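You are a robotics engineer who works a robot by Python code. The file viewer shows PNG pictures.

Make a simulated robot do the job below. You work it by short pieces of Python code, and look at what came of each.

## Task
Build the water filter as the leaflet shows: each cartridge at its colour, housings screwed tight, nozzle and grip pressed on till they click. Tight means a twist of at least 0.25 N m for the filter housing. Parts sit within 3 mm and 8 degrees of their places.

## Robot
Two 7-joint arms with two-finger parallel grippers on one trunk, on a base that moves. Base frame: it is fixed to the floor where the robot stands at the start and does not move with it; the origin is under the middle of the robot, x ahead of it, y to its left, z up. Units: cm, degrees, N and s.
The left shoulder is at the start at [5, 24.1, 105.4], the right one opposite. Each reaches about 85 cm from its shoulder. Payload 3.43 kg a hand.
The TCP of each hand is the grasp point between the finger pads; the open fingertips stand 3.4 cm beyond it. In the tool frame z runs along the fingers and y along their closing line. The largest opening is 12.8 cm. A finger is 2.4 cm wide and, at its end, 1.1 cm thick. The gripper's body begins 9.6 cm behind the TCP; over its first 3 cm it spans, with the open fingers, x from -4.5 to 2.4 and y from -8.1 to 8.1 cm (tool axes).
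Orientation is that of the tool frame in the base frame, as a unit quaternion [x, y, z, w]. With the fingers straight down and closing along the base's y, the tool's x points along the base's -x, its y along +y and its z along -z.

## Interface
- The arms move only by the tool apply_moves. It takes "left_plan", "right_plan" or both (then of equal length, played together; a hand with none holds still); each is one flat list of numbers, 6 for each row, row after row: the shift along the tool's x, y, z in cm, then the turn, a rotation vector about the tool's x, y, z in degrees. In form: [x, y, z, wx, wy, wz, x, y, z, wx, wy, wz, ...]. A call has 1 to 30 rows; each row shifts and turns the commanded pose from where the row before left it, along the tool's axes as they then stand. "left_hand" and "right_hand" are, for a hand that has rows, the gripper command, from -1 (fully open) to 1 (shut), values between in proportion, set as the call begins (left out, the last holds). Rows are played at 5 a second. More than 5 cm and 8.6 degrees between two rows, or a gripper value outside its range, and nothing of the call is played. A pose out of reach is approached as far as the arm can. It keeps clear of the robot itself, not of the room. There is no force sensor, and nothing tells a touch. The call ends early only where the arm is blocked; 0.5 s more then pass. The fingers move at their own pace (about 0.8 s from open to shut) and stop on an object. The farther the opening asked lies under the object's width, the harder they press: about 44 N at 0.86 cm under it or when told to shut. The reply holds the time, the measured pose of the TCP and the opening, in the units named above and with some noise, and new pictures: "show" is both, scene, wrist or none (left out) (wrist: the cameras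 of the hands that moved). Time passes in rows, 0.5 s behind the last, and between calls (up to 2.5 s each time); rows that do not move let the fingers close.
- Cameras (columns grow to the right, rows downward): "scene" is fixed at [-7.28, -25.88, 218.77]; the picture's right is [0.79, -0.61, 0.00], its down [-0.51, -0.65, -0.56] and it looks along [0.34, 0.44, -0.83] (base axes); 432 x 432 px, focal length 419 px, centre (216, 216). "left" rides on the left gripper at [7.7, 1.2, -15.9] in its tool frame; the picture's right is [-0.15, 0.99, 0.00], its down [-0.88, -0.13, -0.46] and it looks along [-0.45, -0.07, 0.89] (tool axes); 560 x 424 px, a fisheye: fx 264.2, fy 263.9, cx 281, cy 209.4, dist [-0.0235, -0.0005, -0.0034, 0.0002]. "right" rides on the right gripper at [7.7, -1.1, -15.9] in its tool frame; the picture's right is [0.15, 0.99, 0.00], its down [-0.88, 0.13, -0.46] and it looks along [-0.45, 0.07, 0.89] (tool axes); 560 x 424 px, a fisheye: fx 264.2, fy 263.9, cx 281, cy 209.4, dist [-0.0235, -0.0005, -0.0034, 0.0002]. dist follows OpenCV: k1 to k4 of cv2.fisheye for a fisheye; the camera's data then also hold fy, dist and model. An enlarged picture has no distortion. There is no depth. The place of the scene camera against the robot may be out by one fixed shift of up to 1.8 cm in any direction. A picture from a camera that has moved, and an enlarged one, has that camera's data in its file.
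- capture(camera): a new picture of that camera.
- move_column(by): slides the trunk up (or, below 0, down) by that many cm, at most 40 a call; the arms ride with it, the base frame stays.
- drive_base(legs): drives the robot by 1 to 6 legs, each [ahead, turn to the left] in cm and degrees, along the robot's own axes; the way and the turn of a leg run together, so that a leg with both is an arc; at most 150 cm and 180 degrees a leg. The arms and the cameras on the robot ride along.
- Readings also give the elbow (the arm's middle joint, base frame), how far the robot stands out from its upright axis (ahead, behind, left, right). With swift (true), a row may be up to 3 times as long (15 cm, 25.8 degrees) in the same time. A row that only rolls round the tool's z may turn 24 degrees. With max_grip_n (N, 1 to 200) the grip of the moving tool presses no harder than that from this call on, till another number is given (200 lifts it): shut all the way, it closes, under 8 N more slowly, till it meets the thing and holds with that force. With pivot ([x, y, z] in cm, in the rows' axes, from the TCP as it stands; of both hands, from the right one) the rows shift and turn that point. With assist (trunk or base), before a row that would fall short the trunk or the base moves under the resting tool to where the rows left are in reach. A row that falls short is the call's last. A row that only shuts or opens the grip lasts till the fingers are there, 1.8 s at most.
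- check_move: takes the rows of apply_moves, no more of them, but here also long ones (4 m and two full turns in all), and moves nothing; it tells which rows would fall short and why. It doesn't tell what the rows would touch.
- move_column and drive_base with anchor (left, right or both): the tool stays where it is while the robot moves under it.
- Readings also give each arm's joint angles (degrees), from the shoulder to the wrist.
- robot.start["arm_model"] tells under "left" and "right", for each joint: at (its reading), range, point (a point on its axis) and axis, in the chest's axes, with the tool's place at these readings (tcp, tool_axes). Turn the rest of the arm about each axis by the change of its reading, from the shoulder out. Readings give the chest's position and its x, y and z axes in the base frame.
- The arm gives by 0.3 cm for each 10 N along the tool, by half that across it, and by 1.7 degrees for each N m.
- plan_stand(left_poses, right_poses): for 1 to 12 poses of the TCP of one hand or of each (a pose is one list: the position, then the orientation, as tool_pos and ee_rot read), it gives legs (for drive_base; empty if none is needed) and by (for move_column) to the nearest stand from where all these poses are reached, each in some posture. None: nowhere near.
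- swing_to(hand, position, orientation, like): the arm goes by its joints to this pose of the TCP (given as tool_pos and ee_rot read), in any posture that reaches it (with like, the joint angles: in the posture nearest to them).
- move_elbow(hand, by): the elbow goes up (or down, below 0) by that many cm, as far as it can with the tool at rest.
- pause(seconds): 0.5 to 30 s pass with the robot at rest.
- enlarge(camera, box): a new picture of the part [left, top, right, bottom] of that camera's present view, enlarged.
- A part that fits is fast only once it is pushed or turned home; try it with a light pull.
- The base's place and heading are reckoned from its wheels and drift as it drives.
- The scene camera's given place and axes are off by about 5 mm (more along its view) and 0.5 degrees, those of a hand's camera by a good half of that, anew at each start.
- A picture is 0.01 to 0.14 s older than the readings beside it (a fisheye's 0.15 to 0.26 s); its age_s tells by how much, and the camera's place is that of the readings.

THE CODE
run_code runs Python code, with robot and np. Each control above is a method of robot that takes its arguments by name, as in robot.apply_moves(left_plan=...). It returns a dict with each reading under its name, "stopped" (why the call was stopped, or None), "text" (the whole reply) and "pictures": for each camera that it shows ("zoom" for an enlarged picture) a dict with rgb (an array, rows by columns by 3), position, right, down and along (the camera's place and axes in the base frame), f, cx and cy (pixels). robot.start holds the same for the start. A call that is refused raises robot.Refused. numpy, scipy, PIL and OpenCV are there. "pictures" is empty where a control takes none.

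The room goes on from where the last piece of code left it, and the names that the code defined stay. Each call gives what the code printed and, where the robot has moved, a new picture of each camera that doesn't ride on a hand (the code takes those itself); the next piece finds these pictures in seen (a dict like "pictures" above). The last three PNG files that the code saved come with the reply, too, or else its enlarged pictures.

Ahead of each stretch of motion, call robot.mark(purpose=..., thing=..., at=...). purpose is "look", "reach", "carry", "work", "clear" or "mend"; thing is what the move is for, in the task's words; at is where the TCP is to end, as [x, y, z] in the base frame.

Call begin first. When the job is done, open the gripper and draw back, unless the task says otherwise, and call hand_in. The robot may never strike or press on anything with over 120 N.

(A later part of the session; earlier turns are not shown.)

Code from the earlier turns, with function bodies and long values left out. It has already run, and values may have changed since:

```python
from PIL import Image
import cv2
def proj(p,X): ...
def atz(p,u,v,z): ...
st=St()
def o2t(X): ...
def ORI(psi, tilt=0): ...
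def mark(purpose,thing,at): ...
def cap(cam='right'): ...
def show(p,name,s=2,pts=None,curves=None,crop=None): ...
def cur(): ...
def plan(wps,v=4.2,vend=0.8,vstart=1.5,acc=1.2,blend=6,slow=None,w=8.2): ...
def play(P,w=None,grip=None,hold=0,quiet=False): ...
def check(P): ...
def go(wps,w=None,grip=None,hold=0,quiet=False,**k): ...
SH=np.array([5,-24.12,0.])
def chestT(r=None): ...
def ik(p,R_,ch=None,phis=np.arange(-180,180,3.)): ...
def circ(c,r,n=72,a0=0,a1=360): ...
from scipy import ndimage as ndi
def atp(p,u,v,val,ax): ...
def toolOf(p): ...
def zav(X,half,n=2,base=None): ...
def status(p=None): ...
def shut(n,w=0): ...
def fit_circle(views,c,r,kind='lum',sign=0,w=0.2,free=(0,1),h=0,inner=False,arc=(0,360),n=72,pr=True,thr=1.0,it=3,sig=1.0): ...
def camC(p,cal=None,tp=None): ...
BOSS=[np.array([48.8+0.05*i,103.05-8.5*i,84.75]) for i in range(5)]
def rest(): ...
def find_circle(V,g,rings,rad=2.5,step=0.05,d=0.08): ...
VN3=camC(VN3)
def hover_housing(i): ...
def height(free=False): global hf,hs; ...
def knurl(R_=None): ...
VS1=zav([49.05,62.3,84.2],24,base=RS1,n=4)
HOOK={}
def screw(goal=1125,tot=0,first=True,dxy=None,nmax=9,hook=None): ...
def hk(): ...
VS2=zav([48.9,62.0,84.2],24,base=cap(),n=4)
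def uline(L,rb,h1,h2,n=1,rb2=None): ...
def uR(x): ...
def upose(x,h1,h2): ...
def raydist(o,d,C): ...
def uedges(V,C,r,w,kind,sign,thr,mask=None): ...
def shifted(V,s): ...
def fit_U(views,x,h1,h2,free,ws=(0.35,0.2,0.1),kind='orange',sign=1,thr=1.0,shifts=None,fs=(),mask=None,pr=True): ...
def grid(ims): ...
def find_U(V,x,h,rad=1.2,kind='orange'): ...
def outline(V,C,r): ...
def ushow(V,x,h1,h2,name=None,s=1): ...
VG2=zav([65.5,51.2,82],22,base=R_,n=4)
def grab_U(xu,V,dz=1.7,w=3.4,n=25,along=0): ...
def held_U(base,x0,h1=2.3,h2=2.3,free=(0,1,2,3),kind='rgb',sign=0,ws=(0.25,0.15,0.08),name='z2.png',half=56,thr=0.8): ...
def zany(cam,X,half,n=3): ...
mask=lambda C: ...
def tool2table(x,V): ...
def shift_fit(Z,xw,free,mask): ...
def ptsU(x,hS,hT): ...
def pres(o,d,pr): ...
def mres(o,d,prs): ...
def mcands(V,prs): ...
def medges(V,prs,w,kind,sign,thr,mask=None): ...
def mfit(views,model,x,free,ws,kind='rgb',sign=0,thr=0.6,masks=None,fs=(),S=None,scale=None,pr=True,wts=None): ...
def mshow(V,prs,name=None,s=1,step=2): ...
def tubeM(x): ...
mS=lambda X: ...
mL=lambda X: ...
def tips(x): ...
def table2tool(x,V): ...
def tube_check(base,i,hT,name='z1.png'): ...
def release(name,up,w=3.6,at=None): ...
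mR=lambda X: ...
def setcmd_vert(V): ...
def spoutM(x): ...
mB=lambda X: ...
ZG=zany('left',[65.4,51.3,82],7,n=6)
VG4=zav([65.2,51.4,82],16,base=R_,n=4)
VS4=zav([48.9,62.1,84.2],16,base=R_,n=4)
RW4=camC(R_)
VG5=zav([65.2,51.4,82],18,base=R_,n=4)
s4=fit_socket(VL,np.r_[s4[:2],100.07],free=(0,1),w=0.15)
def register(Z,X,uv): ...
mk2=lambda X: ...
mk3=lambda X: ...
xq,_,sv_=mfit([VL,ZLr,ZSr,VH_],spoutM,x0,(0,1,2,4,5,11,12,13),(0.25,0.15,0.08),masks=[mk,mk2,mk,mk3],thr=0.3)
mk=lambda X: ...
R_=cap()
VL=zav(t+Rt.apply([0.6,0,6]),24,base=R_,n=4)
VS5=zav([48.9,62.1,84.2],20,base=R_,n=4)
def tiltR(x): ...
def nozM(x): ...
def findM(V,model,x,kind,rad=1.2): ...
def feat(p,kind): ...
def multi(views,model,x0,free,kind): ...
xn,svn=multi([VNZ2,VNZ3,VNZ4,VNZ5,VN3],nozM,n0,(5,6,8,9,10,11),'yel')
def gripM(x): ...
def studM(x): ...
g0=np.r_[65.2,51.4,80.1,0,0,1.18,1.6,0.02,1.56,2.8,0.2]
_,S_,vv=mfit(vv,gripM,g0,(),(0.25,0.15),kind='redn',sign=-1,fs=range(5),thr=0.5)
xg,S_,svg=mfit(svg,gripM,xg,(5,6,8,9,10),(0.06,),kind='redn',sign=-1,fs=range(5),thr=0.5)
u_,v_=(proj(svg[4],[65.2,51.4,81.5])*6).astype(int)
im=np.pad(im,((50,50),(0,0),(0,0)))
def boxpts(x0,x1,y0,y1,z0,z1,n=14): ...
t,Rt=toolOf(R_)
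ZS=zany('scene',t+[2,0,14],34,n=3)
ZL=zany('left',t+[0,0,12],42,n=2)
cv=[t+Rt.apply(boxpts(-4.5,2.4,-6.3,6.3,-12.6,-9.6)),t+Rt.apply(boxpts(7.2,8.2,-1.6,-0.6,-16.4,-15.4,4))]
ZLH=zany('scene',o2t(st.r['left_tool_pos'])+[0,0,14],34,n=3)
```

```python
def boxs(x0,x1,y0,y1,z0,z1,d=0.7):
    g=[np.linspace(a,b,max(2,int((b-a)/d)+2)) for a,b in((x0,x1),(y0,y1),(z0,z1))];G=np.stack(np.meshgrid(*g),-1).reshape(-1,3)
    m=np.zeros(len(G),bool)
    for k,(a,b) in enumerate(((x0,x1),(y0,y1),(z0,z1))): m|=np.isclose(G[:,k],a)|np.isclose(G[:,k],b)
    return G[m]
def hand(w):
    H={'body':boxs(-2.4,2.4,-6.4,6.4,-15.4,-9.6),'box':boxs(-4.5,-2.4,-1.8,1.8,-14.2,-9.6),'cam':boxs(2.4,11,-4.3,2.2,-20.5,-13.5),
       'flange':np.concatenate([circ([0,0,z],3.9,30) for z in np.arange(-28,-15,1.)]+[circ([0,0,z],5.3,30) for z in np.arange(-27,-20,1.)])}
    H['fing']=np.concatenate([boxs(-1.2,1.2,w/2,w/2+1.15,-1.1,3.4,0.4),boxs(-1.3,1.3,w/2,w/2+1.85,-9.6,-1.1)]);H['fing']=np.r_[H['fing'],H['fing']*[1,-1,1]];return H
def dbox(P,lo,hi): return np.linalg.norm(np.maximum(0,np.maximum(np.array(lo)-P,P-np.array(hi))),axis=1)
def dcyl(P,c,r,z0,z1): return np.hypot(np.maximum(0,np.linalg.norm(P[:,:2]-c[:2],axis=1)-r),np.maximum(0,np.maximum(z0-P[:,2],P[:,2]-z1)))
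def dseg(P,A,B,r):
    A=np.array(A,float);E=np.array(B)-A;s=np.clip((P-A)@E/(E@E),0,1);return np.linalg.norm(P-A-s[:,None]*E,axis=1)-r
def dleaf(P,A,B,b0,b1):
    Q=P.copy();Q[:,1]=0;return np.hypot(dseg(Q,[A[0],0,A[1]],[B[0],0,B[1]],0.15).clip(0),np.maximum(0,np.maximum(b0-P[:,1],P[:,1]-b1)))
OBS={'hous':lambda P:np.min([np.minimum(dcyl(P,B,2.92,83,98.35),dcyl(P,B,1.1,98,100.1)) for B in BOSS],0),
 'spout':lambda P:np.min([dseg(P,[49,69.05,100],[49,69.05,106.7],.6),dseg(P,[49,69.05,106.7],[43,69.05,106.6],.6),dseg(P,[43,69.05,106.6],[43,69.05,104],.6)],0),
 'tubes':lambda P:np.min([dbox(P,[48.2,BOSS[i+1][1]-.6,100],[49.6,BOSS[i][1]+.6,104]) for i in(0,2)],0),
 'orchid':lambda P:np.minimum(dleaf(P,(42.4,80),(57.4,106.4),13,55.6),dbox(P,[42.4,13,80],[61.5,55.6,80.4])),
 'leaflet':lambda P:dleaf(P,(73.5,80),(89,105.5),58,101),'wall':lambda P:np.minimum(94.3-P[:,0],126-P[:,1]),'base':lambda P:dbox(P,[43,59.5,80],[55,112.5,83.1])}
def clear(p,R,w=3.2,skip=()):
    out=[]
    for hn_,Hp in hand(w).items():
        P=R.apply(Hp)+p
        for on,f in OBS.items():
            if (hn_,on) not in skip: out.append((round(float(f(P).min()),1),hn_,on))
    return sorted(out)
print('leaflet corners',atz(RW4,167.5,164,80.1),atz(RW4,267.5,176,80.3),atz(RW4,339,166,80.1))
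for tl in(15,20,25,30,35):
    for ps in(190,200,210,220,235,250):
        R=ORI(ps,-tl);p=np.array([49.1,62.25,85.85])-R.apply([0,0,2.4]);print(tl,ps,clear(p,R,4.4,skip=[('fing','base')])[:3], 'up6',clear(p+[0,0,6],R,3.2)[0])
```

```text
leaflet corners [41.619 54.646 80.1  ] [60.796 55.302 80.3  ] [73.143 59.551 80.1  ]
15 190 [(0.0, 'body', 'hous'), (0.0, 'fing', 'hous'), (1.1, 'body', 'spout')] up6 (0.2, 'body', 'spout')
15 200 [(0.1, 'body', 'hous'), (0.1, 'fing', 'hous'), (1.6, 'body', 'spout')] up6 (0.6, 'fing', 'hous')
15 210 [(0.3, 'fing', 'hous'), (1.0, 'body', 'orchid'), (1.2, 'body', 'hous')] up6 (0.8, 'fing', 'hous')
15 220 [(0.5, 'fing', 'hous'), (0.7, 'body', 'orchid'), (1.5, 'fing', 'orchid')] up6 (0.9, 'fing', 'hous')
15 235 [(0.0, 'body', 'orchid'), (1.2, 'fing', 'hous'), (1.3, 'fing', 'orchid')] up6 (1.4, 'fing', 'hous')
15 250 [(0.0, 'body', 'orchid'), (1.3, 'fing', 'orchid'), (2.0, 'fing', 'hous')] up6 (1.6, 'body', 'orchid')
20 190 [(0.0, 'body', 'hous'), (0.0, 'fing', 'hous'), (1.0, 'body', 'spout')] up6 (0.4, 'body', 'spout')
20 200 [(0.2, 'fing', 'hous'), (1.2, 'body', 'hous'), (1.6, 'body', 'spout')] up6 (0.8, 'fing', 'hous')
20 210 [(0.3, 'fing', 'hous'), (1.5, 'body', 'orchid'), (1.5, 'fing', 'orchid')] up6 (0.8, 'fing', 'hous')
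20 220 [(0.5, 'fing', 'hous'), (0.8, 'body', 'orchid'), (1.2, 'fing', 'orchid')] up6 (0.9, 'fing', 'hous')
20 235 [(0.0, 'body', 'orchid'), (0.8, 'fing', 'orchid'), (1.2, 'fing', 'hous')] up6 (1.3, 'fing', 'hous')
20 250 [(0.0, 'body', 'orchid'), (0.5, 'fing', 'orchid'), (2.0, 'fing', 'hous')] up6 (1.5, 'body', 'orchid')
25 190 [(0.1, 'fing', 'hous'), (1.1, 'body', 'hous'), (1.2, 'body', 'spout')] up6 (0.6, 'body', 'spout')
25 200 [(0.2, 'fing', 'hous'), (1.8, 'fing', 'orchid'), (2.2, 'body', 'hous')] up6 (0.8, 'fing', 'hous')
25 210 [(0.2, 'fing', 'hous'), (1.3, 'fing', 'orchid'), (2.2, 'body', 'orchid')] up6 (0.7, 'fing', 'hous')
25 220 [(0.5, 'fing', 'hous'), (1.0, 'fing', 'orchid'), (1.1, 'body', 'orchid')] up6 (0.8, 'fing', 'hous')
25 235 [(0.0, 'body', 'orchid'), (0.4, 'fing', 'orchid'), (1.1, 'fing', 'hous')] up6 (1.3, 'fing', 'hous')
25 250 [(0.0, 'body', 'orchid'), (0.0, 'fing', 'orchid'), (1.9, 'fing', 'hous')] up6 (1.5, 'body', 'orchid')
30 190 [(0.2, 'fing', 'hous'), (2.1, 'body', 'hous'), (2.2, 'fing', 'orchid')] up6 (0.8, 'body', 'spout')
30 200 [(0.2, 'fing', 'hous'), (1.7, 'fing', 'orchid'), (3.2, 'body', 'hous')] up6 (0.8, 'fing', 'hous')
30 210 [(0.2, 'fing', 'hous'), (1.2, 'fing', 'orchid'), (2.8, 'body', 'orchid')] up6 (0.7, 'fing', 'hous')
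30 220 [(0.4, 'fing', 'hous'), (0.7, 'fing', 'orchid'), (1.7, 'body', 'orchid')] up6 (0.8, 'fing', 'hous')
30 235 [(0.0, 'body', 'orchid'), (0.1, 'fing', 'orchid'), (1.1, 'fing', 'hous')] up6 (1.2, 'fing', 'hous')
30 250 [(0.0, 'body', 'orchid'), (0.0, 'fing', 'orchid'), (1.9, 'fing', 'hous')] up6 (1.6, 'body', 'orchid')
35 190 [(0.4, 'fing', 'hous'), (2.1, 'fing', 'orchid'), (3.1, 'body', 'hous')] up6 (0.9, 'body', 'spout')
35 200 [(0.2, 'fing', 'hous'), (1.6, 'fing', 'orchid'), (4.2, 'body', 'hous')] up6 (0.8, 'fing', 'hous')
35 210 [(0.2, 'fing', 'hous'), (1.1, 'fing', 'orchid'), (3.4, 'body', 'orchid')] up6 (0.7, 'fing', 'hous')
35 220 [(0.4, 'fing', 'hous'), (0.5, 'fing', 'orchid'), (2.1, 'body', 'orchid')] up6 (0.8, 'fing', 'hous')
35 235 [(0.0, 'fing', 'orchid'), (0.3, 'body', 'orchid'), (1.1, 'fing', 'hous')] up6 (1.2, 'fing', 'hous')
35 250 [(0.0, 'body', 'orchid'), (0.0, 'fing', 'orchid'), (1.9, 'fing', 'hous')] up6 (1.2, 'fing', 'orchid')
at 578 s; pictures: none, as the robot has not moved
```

```python
OBS['hous']=lambda P:np.min([np.min([dcyl(P,B,2.92,96.2,98.35),dcyl(P,B,2.8,83,98.35),dcyl(P,B,2.92,83,85.2),dcyl(P,B,1.1,98,100.1)],0) for B in BOSS[[0,3,4]]],0)
def worst(ps,tl,stud=np.array([49.1,62.25,85.85]),w=3.16,wo=3.9,up=(0,2,4,7),dz=2.4):
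    R=ORI(ps,tl);p=stud-R.apply([0,0,dz]);o=[]
    for u in up: o+=[c+(u,) for c in clear(p+[0,0,u],R,wo if u<3 else w,skip=[('fing','base')])[:2]]
    return sorted(o)
for tl in(3,0,-3,-6,-10):
    for ps in(230,240,250,260,270): print(tl,ps,worst(ps,tl,up=(0,4))[:3])
for tl in(-35,-45,-55):
    for ps in(175,185,195): print(tl,ps,worst(ps,tl,up=(0,4))[:3])
```

```text
Traceback (most recent call last):
  File "code188", line 8, in <module>
    for ps in(230,240,250,260,270): print(tl,ps,worst(ps,tl,up=(0,4))[:3])
                                                ~~~~~^^^^^^^^^^^^^^^^
  File "code188", line 5, in worst
    for u in up: o+=[c+(u,) for c in clear(p+[0,0,u],R,wo if u<3 else w,skip=[('fing','base')])[:2]]
                                     ~~~~~^^^^^^^^^^^^^^^^^^^^^^^^^^^^^^^^^^^^^^^^^^^^^^^^^^^^^
  File "code187", line 27, in clear
    if (hn_,on) not in skip: out.append((round(float(f(P).min()),1),hn_,on))
                                                     ~^^^
  File "code188", line 2, in <lambda>
    OBS['hous']=lambda P:np.min([np.min([dcyl(P,B,2.92,96.2,98.35),dcyl(P,B,2.8,83,98.35),dcyl(P,B,2.92,83,85.2),dcyl(P,B,1.1,98,100.1)],0) for B in BOSS[[0,3,4]]],0)
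                                                                                                                                                     ~~~~^^^^^^^^^
TypeError: list indices must be integers or slices, not list
at 578 s; pictures: none, as the robot has not moved
```

```python
OBS['hous']=lambda P:np.min([np.min([dcyl(P,B,2.92,96.2,98.35),dcyl(P,B,2.8,83,98.35),dcyl(P,B,2.92,83,85.2),dcyl(P,B,1.1,98,100.1)],0) for B in np.array(BOSS)[[0,3,4]]],0)
for tl in(3,0,-3,-6,-10):
    for ps in(230,240,250,260,270): print(tl,ps,worst(ps,tl,up=(0,4))[:3])
for tl in(-35,-45,-55):
    for ps in(175,185,195): print(tl,ps,worst(ps,tl,up=(0,4))[:3])
```

```text
3 230 [(-0.3, 'body', 'spout', 4), (0.0, 'body', 'hous', 0), (0.0, 'box', 'hous', 0)]
3 240 [(0.0, 'body', 'hous', 0), (0.0, 'box', 'hous', 0), (0.2, 'body', 'spout', 4)]
3 250 [(0.0, 'box', 'hous', 0), (0.4, 'body', 'hous', 0), (0.6, 'box', 'spout', 4)]
3 260 [(0.0, 'box', 'hous', 0), (0.7, 'body', 'hous', 0), (0.7, 'box', 'spout', 4)]
3 270 [(0.0, 'box', 'hous', 0), (0.8, 'body', 'hous', 0), (0.8, 'box', 'spout', 4)]
0 230 [(0.0, 'body', 'hous', 0), (0.0, 'box', 'hous', 0), (0.3, 'body', 'spout', 4)]
0 240 [(0.0, 'box', 'hous', 0), (0.5, 'body', 'hous', 0), (0.9, 'body', 'spout', 4)]
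0 250 [(0.0, 'box', 'hous', 0), (1.0, 'body', 'hous', 0), (1.4, 'box', 'spout', 4)]
0 260 [(0.0, 'box', 'hous', 0), (1.4, 'body', 'hous', 0), (1.5, 'box', 'spout', 4)]
0 270 [(0.0, 'box', 'hous', 0), (1.0, 'cam', 'orchid', 0), (1.7, 'box', 'spout', 4)]
-3 230 [(0.0, 'box', 'hous', 0), (0.3, 'body', 'orchid', 0), (0.9, 'body', 'spout', 4)]
-3 240 [(0.0, 'box', 'hous', 0), (0.8, 'body', 'orchid', 0), (1.5, 'body', 'orchid', 4)]
-3 250 [(0.0, 'box', 'hous', 0), (1.5, 'body', 'orchid', 0), (1.7, 'body', 'orchid', 4)]
-3 260 [(0.0, 'box', 'hous', 0), (1.8, 'cam', 'orchid', 0), (2.2, 'box', 'spout', 4)]
-3 270 [(0.0, 'box', 'hous', 0), (0.7, 'cam', 'orchid', 0), (2.3, 'box', 'spout', 4)]
-6 230 [(0.3, 'body', 'orchid', 0), (0.4, 'box', 'hous', 0), (1.4, 'fing', 'hous', 4)]
-6 240 [(0.2, 'body', 'orchid', 0), (0.2, 'box', 'hous', 0), (1.5, 'body', 'orchid', 4)]
-6 250 [(0.3, 'box', 'hous', 0), (0.8, 'body', 'orchid', 0), (1.2, 'body', 'orchid', 4)]
-6 260 [(0.5, 'box', 'hous', 0), (1.5, 'body', 'orchid', 0), (1.9, 'body', 'orchid', 4)]
-6 270 [(0.4, 'cam', 'orchid', 0), (0.7, 'box', 'hous', 0), (2.4, 'cam', 'orchid', 4)]
-10 230 [(0.2, 'body', 'orchid', 0), (0.9, 'box', 'hous', 0), (1.4, 'fing', 'hous', 4)]
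-10 240 [(0.0, 'body', 'orchid', 0), (1.0, 'box', 'hous', 0), (1.4, 'body', 'orchid', 4)]
-10 250 [(0.0, 'body', 'orchid', 0), (0.7, 'body', 'orchid', 4), (1.1, 'box', 'hous', 0)]
-10 260 [(0.4, 'body', 'orchid', 0), (1.0, 'body', 'orchid', 4), (1.4, 'box', 'hous', 0)]
-10 270 [(0.0, 'cam', 'orchid', 0), (1.2, 'body', 'orchid', 0), (1.7, 'body', 'orchid', 4)]
-35 175 [(-0.2, 'body', 'spout', 4), (0.2, 'fing', 'hous', 0), (0.5, 'fing', 'hous', 4)]
-35 185 [(0.5, 'fing', 'hous', 0), (0.8, 'fing', 'hous', 4), (0.9, 'body', 'spout', 4)]
-35 195 [(0.7, 'fing', 'hous', 0), (1.1, 'fing', 'hous', 4), (2.1, 'fing', 'orchid', 0)]
-45 175 [(0.3, 'fing', 'hous', 0), (0.6, 'fing', 'hous', 4), (2.3, 'body', 'spout', 4)]
-45 185 [(0.8, 'fing', 'hous', 0), (1.1, 'fing', 'hous', 4), (2.6, 'fing', 'orchid', 0)]
-45 195 [(0.7, 'fing', 'hous', 0), (1.1, 'fing', 'hous', 4), (2.0, 'fing', 'orchid', 0)]
-55 175 [(0.5, 'fing', 'hous', 0), (0.8, 'fing', 'hous', 4), (3.1, 'fing', 'orchid', 0)]
-55 185 [(0.8, 'fing', 'hous', 0), (1.3, 'fing', 'hous', 4), (2.6, 'fing', 'orchid', 0)]
-55 195 [(0.7, 'fing', 'hous', 0), (1.1, 'fing', 'hous', 4), (1.9, 'fing', 'orchid', 0)]
at 578 s; pictures: none, as the robot has not moved
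```

```python
def armclear(e,wr,ch=None):
    c,Rc=ch or chestT();sh=c+Rc@SH;L=np.linspace(0,1,30)[:,None];o=[]
    for nm,P_,r in(('upper',sh+(e-sh)*L,4.8),('elbow',e[None],6.9),('fore',e+(wr-e)*L,4.3),('wrist',wr[None],5.5)):
        for on in('orchid','leaflet','wall','spout','tubes'): o.append((round(float(OBS[on](P_).min()-r),1),nm,on))
    return min(o)
def table_ik(p,R,phis=(-75,-90,-105,-120,-135),ch=None):
    wr=p-R.apply([0,0,23.6])
    for ph,q,e,mg in ik(p,R,ch,phis=np.array(phis,float)):
        if q[0]>30: print('   ',ph,np.round(q),'elbow',np.round(e),'margin',round(mg),armclear(e,wr,ch))
for ps,tl in((17,30),(17,33),(22,30),(12,35),(197,-30)): print('place',ps,tl,worst(ps,tl,up=(0,2.5))[:4])
R=ORI(17,32);print('place');table_ik(np.array([49.1,62.25,85.85])-R.apply([0,0,2.3]),R)
for ps in(90,110,130,160):
    R=ORI(ps,32);p=np.array([65.2,51.3,82.2])-R.apply([0,0,2.3]);print('pick',ps,clear(p,R,4.6)[:2]);table_ik(p,R)
```

```text
place 17 30 [(0.6, 'fing', 'hous', 0), (0.7, 'fing', 'hous', 2.5), (1.7, 'cam', 'spout', 0), (1.8, 'cam', 'spout', 2.5)]
place 17 33 [(0.6, 'fing', 'hous', 0), (0.6, 'fing', 'hous', 2.5), (2.0, 'cam', 'spout', 0), (2.1, 'cam', 'spout', 2.5)]
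place 22 30 [(0.6, 'fing', 'hous', 0), (0.6, 'fing', 'hous', 2.5), (1.6, 'cam', 'spout', 0), (1.8, 'cam', 'spout', 2.5)]
place 12 35 [(0.7, 'fing', 'hous', 0), (0.8, 'fing', 'hous', 2.5), (2.2, 'cam', 'spout', 0), (2.2, 'cam', 'spout', 2.5)]
place 197 -30 [(0.6, 'fing', 'hous', 0), (0.7, 'fing', 'hous', 2.5), (2.1, 'fing', 'orchid', 0), (2.2, 'body', 'spout', 2.5)]
place
    -75.0 [  51.   50.  -67.  111. -142.  109.  123.] elbow [ 60.  40. 109.] margin 6 (-4.0, 'elbow', 'orchid')
    -90.0 [  70.   53.  -91.  111. -131.  101.  133.] elbow [ 60.  42. 114.] margin 14 (1.4, 'elbow', 'orchid')
    -105.0 [  89.   50. -115.  111. -122.   91.  140.] elbow [ 59.  44. 120.] margin 24 (6.8, 'elbow', 'orchid')
    -120.0 [ 103.   43. -134.  111. -114.   80.  146.] elbow [ 57.  46. 126.] margin 13 (6.9, 'wrist', 'spout')
pick 90 [(0.3, 'fing', 'orchid'), (2.4, 'flange', 'orchid')]
    -75.0 [ 131.  134. -139.  114. -117.   55.   -8.] elbow [ 60.   8. 107.] margin 8 (-1.4, 'elbow', 'orchid')
    -90.0 [ 118.  125. -138.  114. -114.   44.   -1.] elbow [ 63.   9. 112.] margin 9 (2.2, 'elbow', 'orchid')
    -105.0 [ 100.  116. -131.  114. -113.   32.    7.] elbow [ 65.  11. 118.] margin 16 (2.5, 'wrist', 'orchid')
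    -120.0 [  73.  109. -114.  114. -116.   20.   19.] elbow [ 67.  14. 123.] margin 30 (2.5, 'wrist', 'orchid')
    -135.0 [  33.  107.  -84.  114. -137.   10.   49.] elbow [ 67.  19. 128.] margin 27 (2.5, 'wrist', 'orchid')
pick 110 [(0.6, 'fing', 'orchid'), (4.3, 'cam', 'orchid')]
    -75.0 [ 134.  131. -138.  105.  -99.   60.  -40.] elbow [ 61.  10. 107.] margin 9 (-2.1, 'elbow', 'orchid')
    -90.0 [ 120.  122. -137.  105.  -91.   48.  -38.] elbow [ 64.  10. 112.] margin 10 (2.2, 'elbow', 'orchid')
    -105.0 [ 102.  114. -130.  105.  -81.   36.  -40.] elbow [ 66.  12. 118.] margin 17 (6.8, 'fore', 'orchid')
    -120.0 [  74.  108. -113.  105.  -66.   25.  -46.] elbow [ 67.  15. 123.] margin 34 (7.0, 'wrist', 'orchid')
    -135.0 [ 33. 106. -83. 105. -36.  15. -68.] elbow [ 67.  19. 127.] margin 39 (7.0, 'wrist', 'orchid')
pick 130 [(1.1, 'fing', 'orchid'), (5.3, 'cam', 'orchid')]
    -75.0 [ 140.  125. -141.   93.  -88.   70.  -65.] elbow [ 63.  13. 108.] margin 6 (-1.5, 'elbow', 'orchid')
    -90.0 [ 127.  117. -141.   93.  -77.   59.  -67.] elbow [ 65.  13. 113.] margin 6 (2.7, 'elbow', 'orchid')
    -105.0 [ 108.  109. -134.   93.  -64.   48.  -71.] elbow [ 67.  15. 118.] margin 13 (7.3, 'upper', 'orchid')
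    -120.0 [  74.  103. -112.   93.  -47.   39.  -80.] elbow [ 67.  18. 122.] margin 35 (10.4, 'fore', 'orchid')
pick 160 [(1.8, 'fing', 'orchid'), (5.4, 'body', 'leaflet')]
    -120.0 [  65.   91. -100.   75.  -42.   61. -109.] elbow [ 68.  24. 121.] margin 47 (8.7, 'wrist', 'leaflet')
at 578 s; pictures: none, as the robot has not moved
```

```python
def pathclear(P,w,skip=(),extra=None):
    o=[]
    for k,(p,R,_) in enumerate(P): o+=[c+(k,) for c in clear(p,R,w,skip)[:2]]
    return sorted(o)[:5]
release('spout',0.4,w=3.4,at=[55,69,110])
GP=np.array([65.28,51.25,82.22]);Rg=ORI(125,32);pg=GP-Rg.apply([0,0,2.3]);print(pg)
c=cur()[0]
P=plan([[c[0]+6,c[1],c[2]+3.0,2,0],[67,61,105,62,13],[pg[0]+1.5,pg[1]-1.0,pg[2]+13,112,28],[pg[0],pg[1],pg[2]+8,125,32]],blend=[3,7,3],vend=1.2);check(P)
print(np.round([np.r_[p[0],p[2]] for p in P],1));print(pathclear(P[2:],4.6))
```

```text
t 578.5 stop None | tcp [ 48.841  69.129 106.31 ] psi 0.35 zaxis(deg) [-1.686  0.403] w 3.4 | q [101.1, 55.2, -90.7, 82.2, -83.5, 98.0, 117.0] elbow [ 61.14   41.828 125.18 ] | base [12.791 18.216] 90.0 chest [ 12.781  17.932 121.38 ]
   rows 1 err [-0.09  -0.017 -0.406] [ 0.416 -0.313 -0.162]
[65.979 50.252 84.171]
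19 rows: every row is in reach
[[ 50.7  69.1 107.6   1. ]
 [ 53.6  69.  108.9   2.4]
 [ 56.4  68.1 109.1   9.7]
 [ 58.   67.  108.5  17.4]
 [ 59.6  66.  107.9  25.2]
 [ 61.2  64.9 107.3  32.9]
 [ 62.6  63.9 106.7  40.7]
 [ 64.   62.7 105.9  48.4]
 [ 65.   61.4 105.2  56.1]
 [ 65.9  60.  104.3  63.7]
 [ 66.6  58.5 103.3  71.4]
 [ 67.   56.9 102.3  79. ]
 [ 67.2  55.2 101.1  86.6]
 [ 67.3  53.4 100.   94.2]
 [ 67.4  51.7  98.8 101.8]
 [ 67.3  50.2  97.3 109.4]
 [ 66.9  49.7  95.4 116.6]
 [ 66.3  50.   93.4 121.8]
 [ 66.   50.3  92.2 125. ]]
[(4.1, 'body', 'orchid', 10), (4.1, 'body', 'orchid', 11), (4.4, 'body', 'orchid', 12), (4.5, 'body', 'orchid', 13), (4.7, 'body', 'orchid', 9)]
at 578 s; pictures: scene
```

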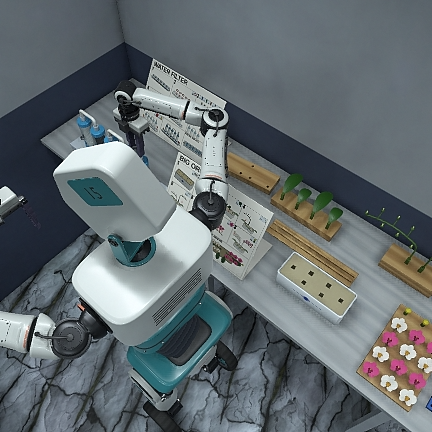

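```python
R_=cap();status(R_);t,Rt=toolOf(R_)
VL2=zav(t+Rt.apply([0.6,0,6]),24,base=R_,n=4);ZL2=zany('left',s4+[-1,0,3],16,n=4)
for V_ in(VL,VL2): o_=fit_circle([V_],[49.25,69.2,100.07],1.101,kind='rgb',w=0.2,arc=(-100,100),n=90,free=(0,1,2));print(V_['tp'][0]-o_[:3])
Image.fromarray(grid([show(VL,None,1),show(ZL,None,1),show(VL2,None,1),show(ZL2,None,1)])).save('z1.png')
```

```text
camtool [ 48.83   69.322 106.462] -cmd [-0.101  0.176 -0.254] [ 0.345 -0.279 -0.291]  read-cmd [-0.09  -0.017 -0.406] [ 0.416 -0.313 -0.162]
circle [ 49.218  69.194 100.026   1.101   0.   ] n 90 mad 0.0039 in 0.87
[-0.33   0.021  6.672]
circle [49.182 69.304 99.789  1.101  0.   ] n 90 mad 0.0031 in 0.88
[-0.352  0.018  6.673]
at 578 s; pictures: z1.png
```

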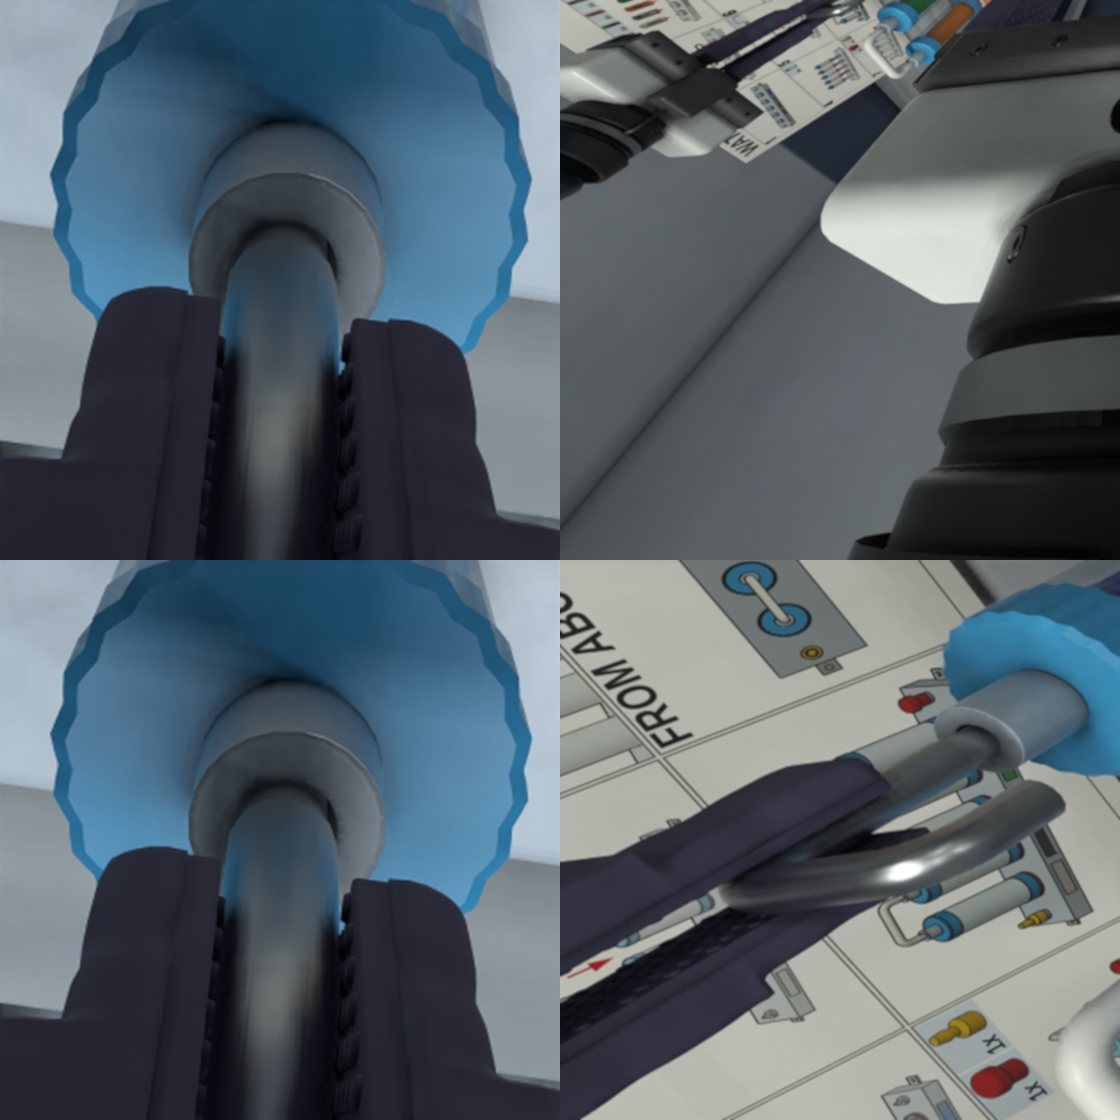

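```python
rest();R_=cap();status(R_);t,Rt=toolOf(R_);print(st.r['right_gripper_width'])
VL2=zav(t+Rt.apply([0.6,0,6]),24,base=R_,n=4);ZL2=zany('left',s4+[-1,0,3],16,n=4)
o_=fit_circle([VL2],[49.25,69.2,100.07],1.101,kind='rgb',w=0.2,arc=(-100,100),n=90,free=(0,1,2));print(VL2['tp'][0]-o_[:3])
Image.fromarray(np.hstack([show(VL2,None,1),show(ZL2,None,1)])).save('z1.png')
```

```text
camtool [ 48.83   69.319 106.491] -cmd [-0.102  0.173 -0.225] [ 0.392 -0.212 -0.28 ]  read-cmd [-0.102 -0.025 -0.376] [ 0.427 -0.199 -0.163]
3.4
circle [ 49.18   69.316 100.032   1.101   0.   ] n 90 mad 0.0034 in 0.94
[-0.35   0.003  6.459]
at 579 s; pictures: scene, z1.png
```

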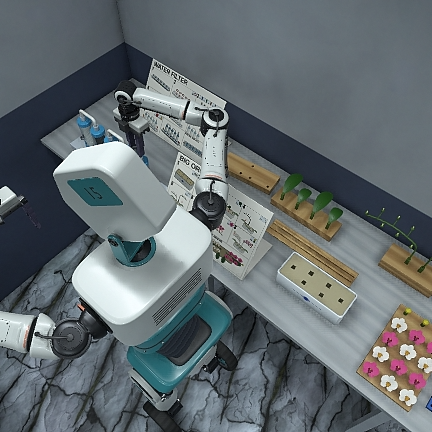

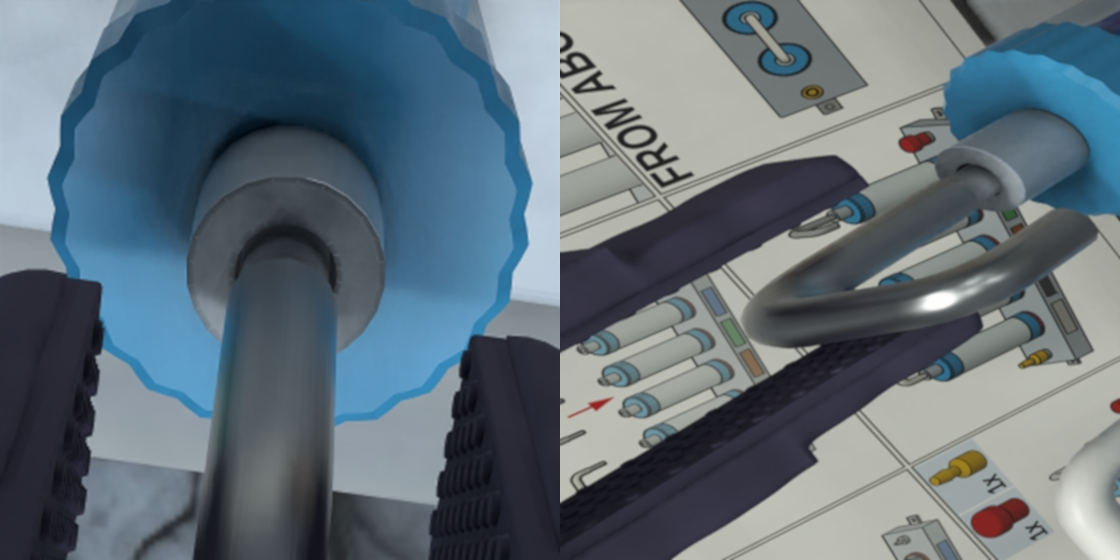

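```python
so=np.r_[o_[:2],100.05];VH_=zav(t+Rt.apply([-1.2,0,3]),80,base=R_,n=4);ZL3=zany('left',s4+[-2,0,4],20,n=6)
ZLr=register(ZL3,so,proj(ZL3,atp(ZL2,985-560,177,s4[0],0)));h=fit_circle([ZLr],so,1.1,kind='lum',sign=0,w=0.2,free=(0,1),arc=(100,260));
def spoutT(x):  # pose given at the tip
    y=np.array(x,float);y[:3]=x[:3]+uR(x).apply([0,0,x[12]]);return spoutM(y)
x0=np.r_[so[0]+0.06,so[1],98.27,0.3,-4,0,xq[6:]]
mk=lambda X:X[:,2]>101
_,S_,_=mfit([ZLr],spoutT,x0,(),(0.4,0.2),masks=[mk],fs=(0,),thr=0.4)
xs5,S_,sv_=mfit([VH_,VL2,ZLr],spoutT,x0,(3,4,5),(0.35,0.2,0.1),masks=[mk,mk,mk],fs=(2,),S=[[0,0],[0,0],S_[0]],thr=0.4)
xs6,S_,sv_=mfit([VH_,VL2,ZLr],spoutT,xs5,(0,1,2,3,4,5),(0.1,0.08),masks=[mk,mk,mk],fs=(2,),S=S_,thr=0.4);print(so)
Image.fromarray(np.hstack([mshow(V_,spoutT(xs6),step=3) for V_ in sv_])).save('z1.png')
```

```text
circle [ 49.316  69.351 100.05    1.1     0.   ] n 72 mad 0.005 in 0.88
fit [49.24  69.316 98.27   0.3   -4.     0.     5.965  2.073  0.583  1.313  2.67   5.852  8.47   0.491] n [209] mad 0.0192 in 0.63 [-0.068 -0.029]
fit [49.24  69.316 98.27  -0.115 -2.799 -0.206  5.965  2.073  0.583  1.313  2.67   5.852  8.47   0.491] n [221, 81, 211] mad 0.0058 in 0.84 [-0.214  0.076]
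fit [49.396 69.32  98.321 -0.093 -4.496 -0.168  5.965  2.073  0.583  1.313  2.67   5.852  8.47   0.491] n [214, 80, 210] mad 0.0052 in 0.91 [-0.153  0.037]
[ 49.18   69.316 100.05 ]
at 579 s; pictures: z1.png
```

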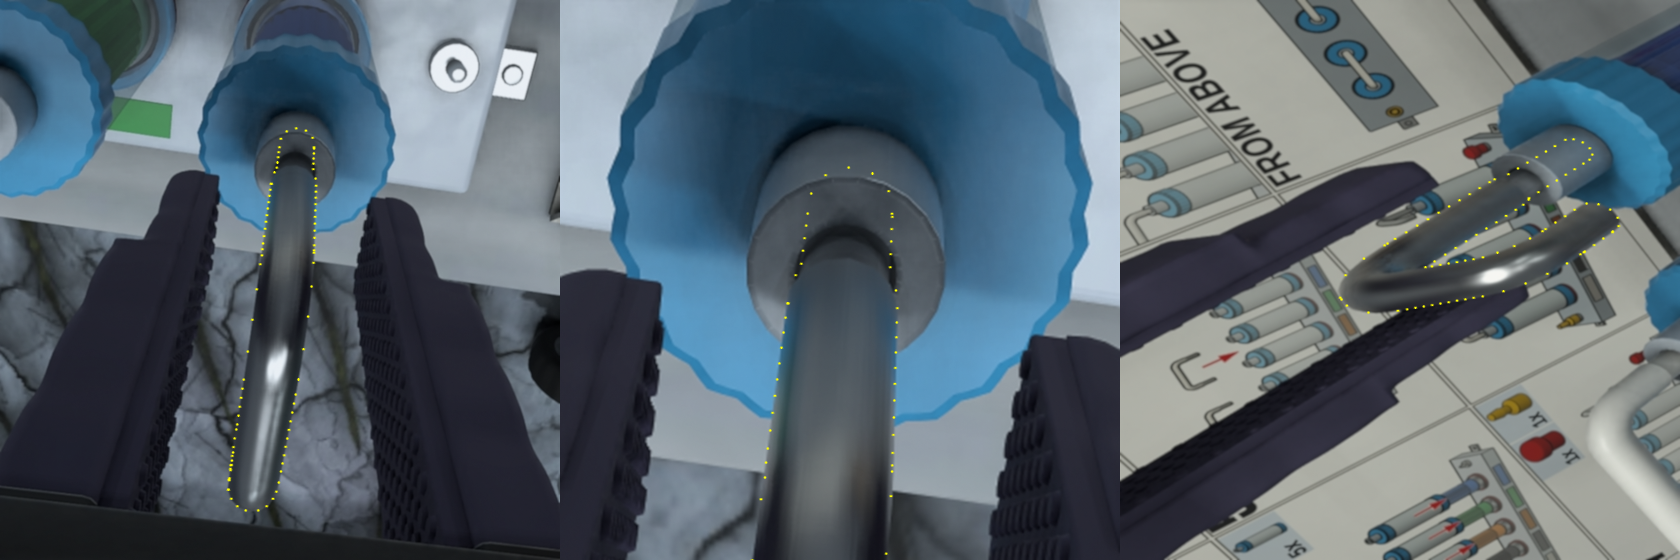

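```python
mark('reach','grip',pg);play(P,w=4.6);rest()
R_=cap();t,Rt=toolOf(R_);print(armclear(o2t(st.r['right_elbow']),t-Rt.apply([0,0,23.6])))
VG6=zav(GP,22,base=R_,n=4);VNZ6=zav([67.1,44.7,82],22,base=R_,n=4);RW7=camC(R_)
show(camC(R_),'z1.png',2);ZS=zany('scene',t-Rt.apply([-3,0,12]),34,n=2)
show(ZS,'z2.png',2,curves=[t+Rt.apply(boxpts(2.4,11,-4.3,2.2,-20.5,-13.5))])
```

```text
t 583.1 stop None | tcp [65.925 50.254 92.   ] psi 125.07 zaxis(deg) [-17.171  25.132] w 4.62 | q [107.1, 116.3, -117.0, 102.7, -73.8, 59.5, -55.5] elbow [ 65.727  11.265 117.59 ] | base [12.791 18.216] 90.0 chest [ 12.873  18.025 121.75 ]
   rows 19 err [-0.054  0.002 -0.171] [ 0.26  -0.219 -0.134]
(7.0, 'elbow', 'orchid')
at 584 s; pictures: scene, z1.png, z2.png
```

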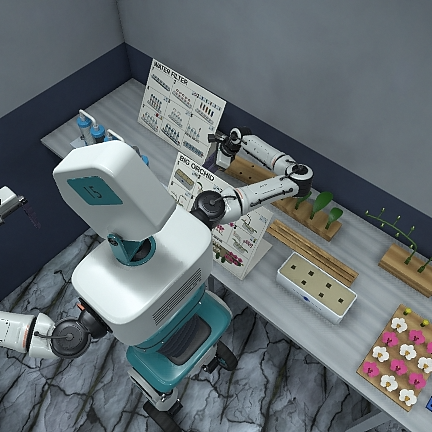

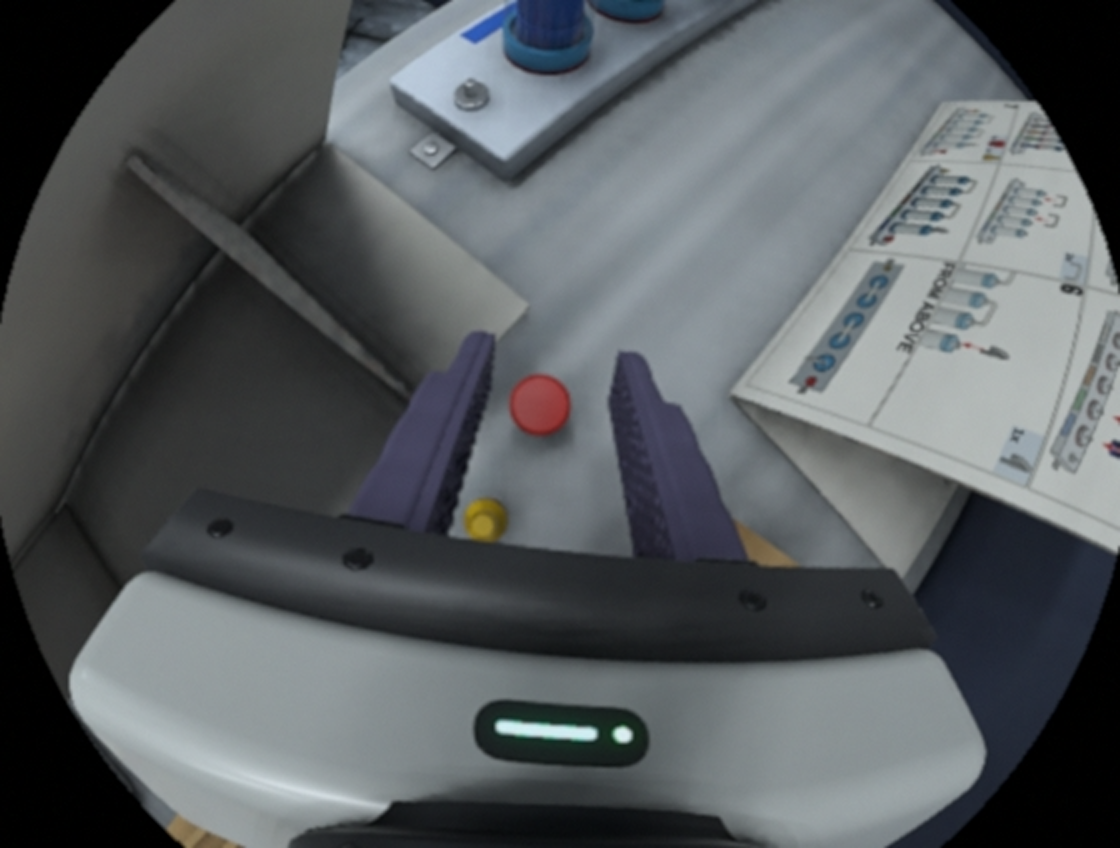

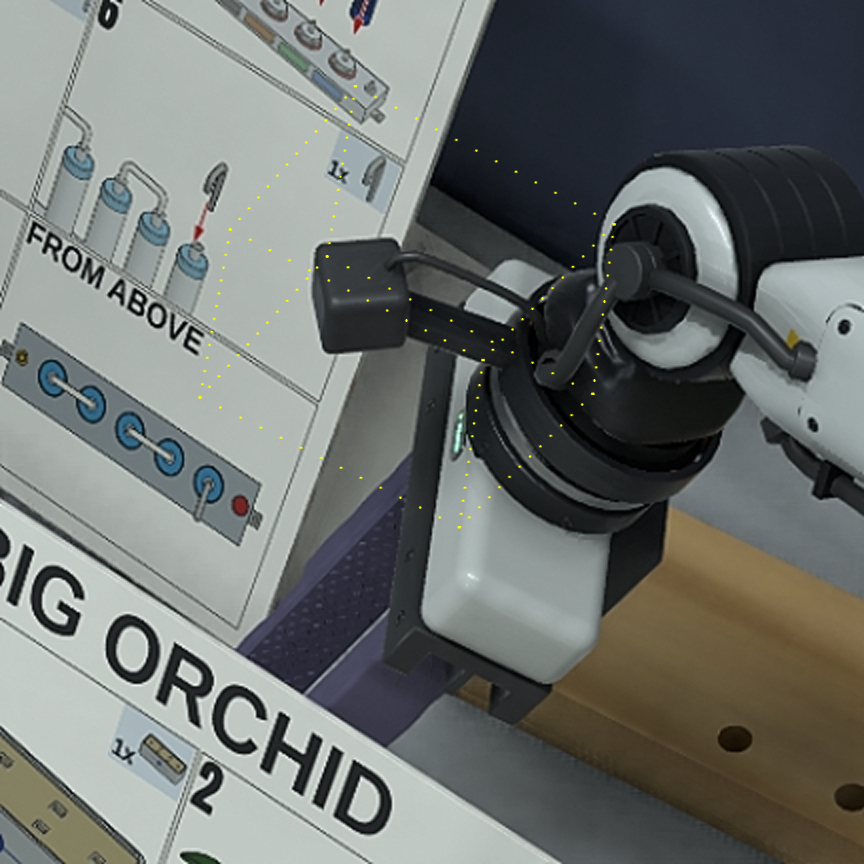

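```python
xg[10]=0.15;xg[9]=2.68;xg[8]=1.572
y=findM(VG6,gripM,xg,'redn');y,_,_=mfit([VG6],gripM,y,(0,1),(0.2,0.1),kind='redn',sign=-1,thr=0.5);y2,_,_=mfit([VG6],gripM,y,(0,1,2),(0.08,),kind='redn',sign=-1,thr=0.5)
yn=findM(VNZ6,nozM,xn,'yel');yn,_,_=mfit([VNZ6],nozM,yn,(0,1,2),(0.2,0.1),kind='yel',sign=-1,thr=0.5,masks=[lambda X:proj(VNZ6,X)[:,1]<330])
status(R_)
VS6=zav([49.1,62.25,84.2],20,base=R_,n=4)
Image.fromarray(np.hstack([mshow(VG6,gripM(y2),step=3),mshow(VNZ6,nozM(yn),step=3),show(VS6,None,1)])).save('z1.png')
```

```text
fit [65.432 51.237 80.1    0.     0.     1.18   1.622  0.02   1.572  2.68   0.15 ] n [128] mad 0.0054 in 0.9 []
fit [65.434 51.232 80.13   0.     0.     1.18   1.622  0.02   1.572  2.68   0.15 ] n [128] mad 0.005 in 0.9 []
fit [67.381 44.762 81.442  0.     0.     1.178  1.398  0.45   0.465  0.953  0.545  3.586] n [62] mad 0.0042 in 0.84 []
camtool [66.149 50.382 92.105] -cmd [ 0.17   0.131 -0.065] [ 0.216 -0.272 -0.308]  read-cmd [-0.058 -0.017 -0.131] [ 0.326 -0.262 -0.266]
at 584 s; pictures: z1.png
```

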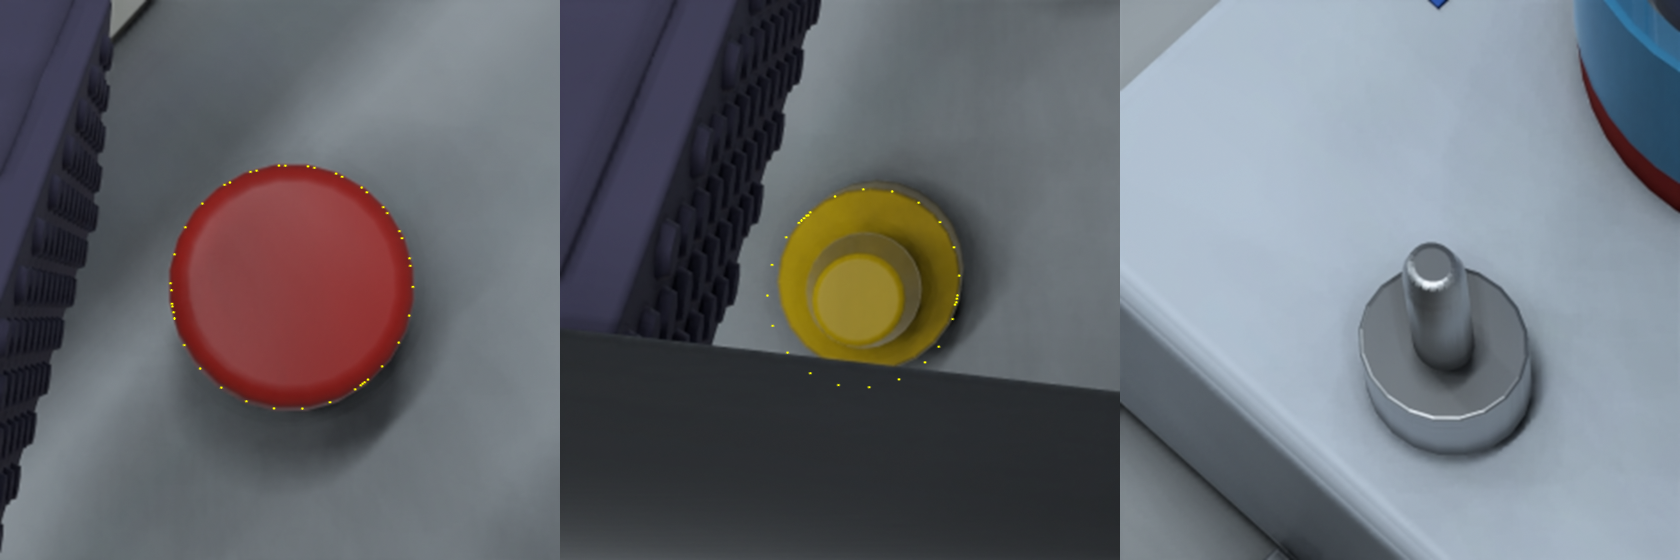

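```python
t,Rt=VG6['tp'];c=cur()[0];tg=c+(np.array([65.434,51.232,82.23])-Rt.apply([0,0,2.3])-t);print(tg)
go([[tg[0],tg[1],tg[2]+4],list(tg)],v=3,vend=0.6,blend=2,quiet=True);print(armclear(o2t(st.r['right_elbow']),tg-Rt.apply([0,0,23.6])));shut(60);rest()
R_=cap();status(R_);t,Rt=toolOf(R_);VG7=zav(t+Rt.apply([0,0,2.3]),36,base=R_,n=4)
g0=xg.copy();g0[:3]=t+Rt.apply([0,0,2.3])-[0,0,2.12]
side=lambda V,x:(lambda X:np.abs(V['tp'][1].inv().apply(X-x[:3])[:,1])<1.3)
yg,_,_=mfit([VG7],gripM,g0,(0,1),(0.25,0.1),kind='redn',sign=-1,thr=0.5,masks=[side(VG7,g0)]);yg,_,_=mfit([VG7],gripM,yg,(0,1,2),(0.08,),kind='redn',sign=-1,thr=0.5,masks=[side(VG7,g0)])
print('in tool',Rt.inv().apply(yg[:3]+[0,0,2.12]-t));mshow(VG7,gripM(yg),'z1.png',2,step=3)
```

```text
[65.948 50.092 84.245]
(6.9, 'elbow', 'orchid')
t 585.7 stop None | tcp [66.116 50.142 84.06 ] psi 125.17 zaxis(deg) [-17.367  25.219] w 3.0 | q [108.3, 111.7, -133.0, 96.4, -68.8, 45.9, -64.1] elbow [ 66.275  13.449 117.12 ] | base [12.791 18.216] 90.0 chest [ 12.746  17.909 121.43 ]
   rows 1 err [ 0.168  0.05  -0.185] [ 0.408 -0.052 -0.008]
camtool [66.019 50.245 83.98 ] -cmd [ 0.07   0.153 -0.265] [ 0.34  -0.127 -0.358]  read-cmd [ 0.178  0.048 -0.185] [ 0.408 -0.052 -0.008]
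fit [65.303 51.313 79.914  0.     0.     1.18   1.622  0.02   1.572  2.68   0.15 ] n [83] mad 0.0068 in 0.81 []
fit [65.28  51.37  79.685  0.     0.     1.18   1.622  0.02   1.572  2.68   0.15 ] n [83] mad 0.0078 in 0.86 []
in tool [-0.021  0.02   2.557]
at 586 s; pictures: scene, z1.png
```

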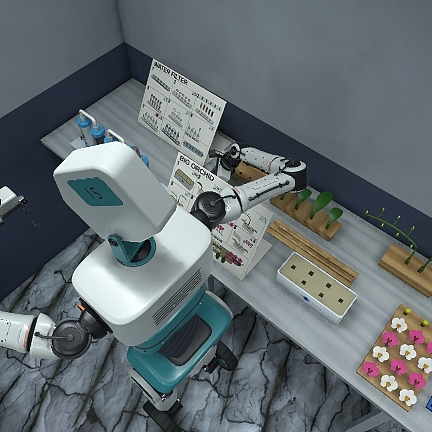

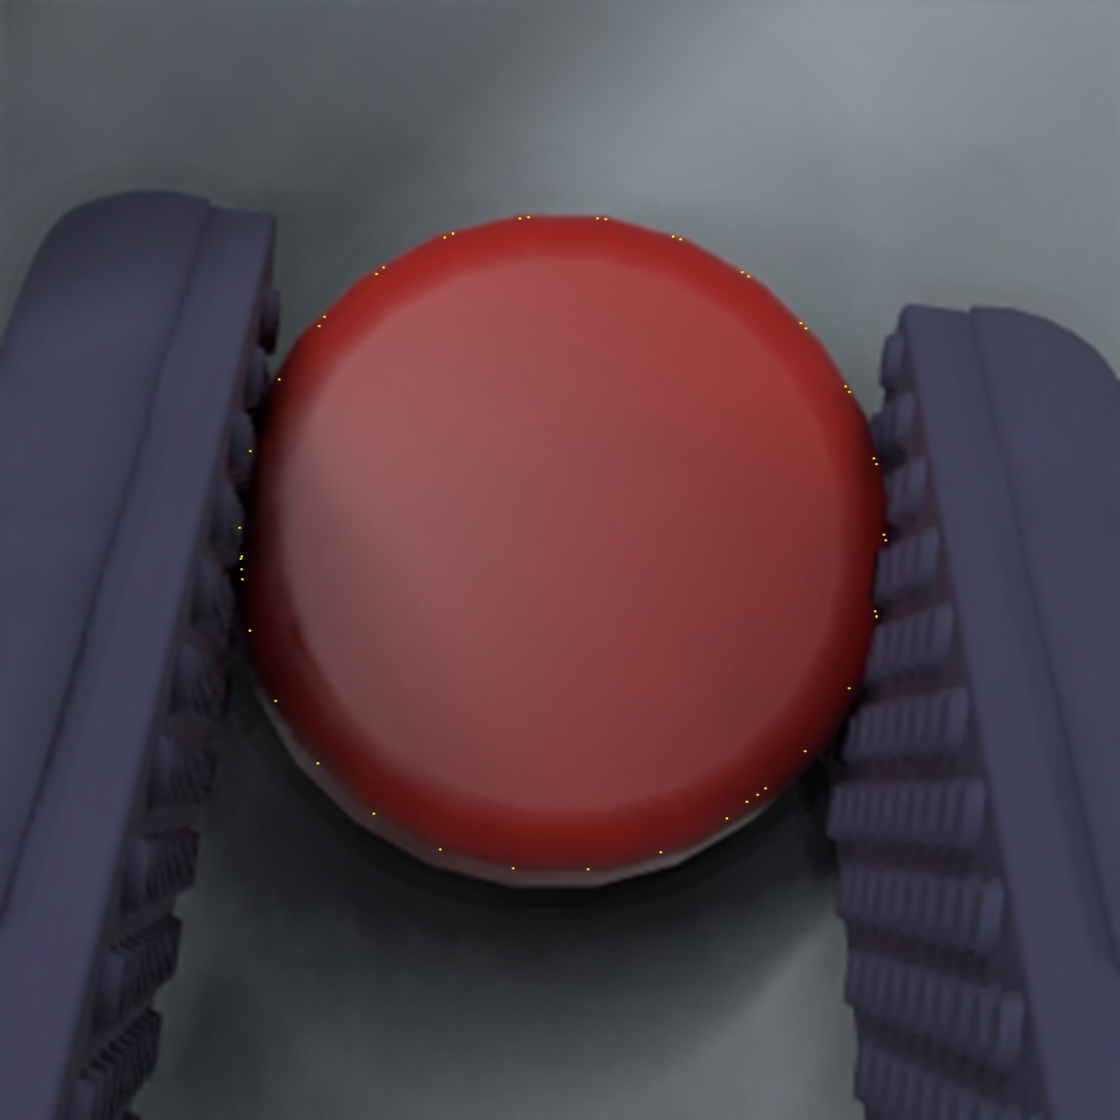

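```python
f6=fit_circle([VG6],[65.434,51.232,82.81],1.37,kind='redn',sign=1,w=0.12,free=(0,1,3))
f7=fit_circle([VG7],[65.3,51.3,82.7],f6[3],kind='redn',sign=1,w=0.15,free=(0,1,2))
hG=Rt.inv().apply(f7[:3]-t);aG=Rt.inv().apply([0,0,-1.]);print('top in tool',hG,'axis',aG,'bottom',hG+2.7*aG)
STG=np.array([49.1,62.25,83.7]);Rp=ORI(15,32);HB=hG+2.7*aG
hov=STG+[-3.2,-0.6,3.0]-Rp.apply(HB);print(hov)
c=cur()[0]
P=plan([[c[0],c[1],c[2]+6],[66,56,101,108,32],[58,62.5,110,70,32],[46.5,61.8,103,25,32],[hov[0],hov[1],hov[2]+5,15,32],list(hov)],blend=[3,6,6,5,3],vstart=1.0,vend=0.8);check(P)
print(np.round([np.r_[p[0],p[2]] for p in P],1))
_hand0=hand
def hand(w):
    H=_hand0(w);H['cam']=np.r_[boxs(6.2,9.8,-2.9,0.7,-19,-15),boxs(2.4,7,-1.8,0.7,-18.5,-16)];return H
print(pathclear(P[3:],3.0))
```

```text
circle [65.415 51.226 82.81   1.35   0.   ] n 72 mad 0.0086 in 0.83
circle [65.292 51.294 82.607  1.35   0.   ] n 72 mad 0.0086 in 0.88
top in tool [ 0.348 -0.009  1.842] axis [-0.533 -0.005  0.846] bottom [-1.091 -0.023  4.126]
[44.688 61.301 90.777]
20 rows: every row is in reach
[[ 65.9  50.1  85.8 125. ]
 [ 65.9  50.1  88.4 124.8]
 [ 66.   51.1  91.9 122.2]
 [ 66.   52.9  95.4 116.8]
 [ 65.6  54.9  98.9 110.3]
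 [ 64.6  56.7 101.9 102.5]
 [ 63.2  58.3 104.1  94.7]
 [ 61.5  59.6 106.   86.8]
 [ 59.9  60.8 107.5  79. ]
 [ 58.1  61.6 108.2  71.2]
 [ 56.2  62.  108.2  63.4]
 [ 54.3  62.2 107.6  55.6]
 [ 52.3  62.2 106.5  47.7]
 [ 50.3  62.  105.3  39.9]
 [ 48.4  61.9 103.8  32.1]
 [ 46.5  61.7 101.6  24.3]
 [ 45.2  61.4  97.9  17.9]
 [ 44.7  61.3  94.4  15.2]
 [ 44.7  61.3  92.1  15. ]
 [ 44.7  61.3  90.8  15. ]]
[(1.4, 'fing', 'hous', 12), (1.8, 'fing', 'hous', 13), (2.1, 'fing', 'orchid', 4), (2.2, 'fing', 'hous', 14), (2.2, 'fing', 'hous', 15)]
at 586 s; pictures: scene
```

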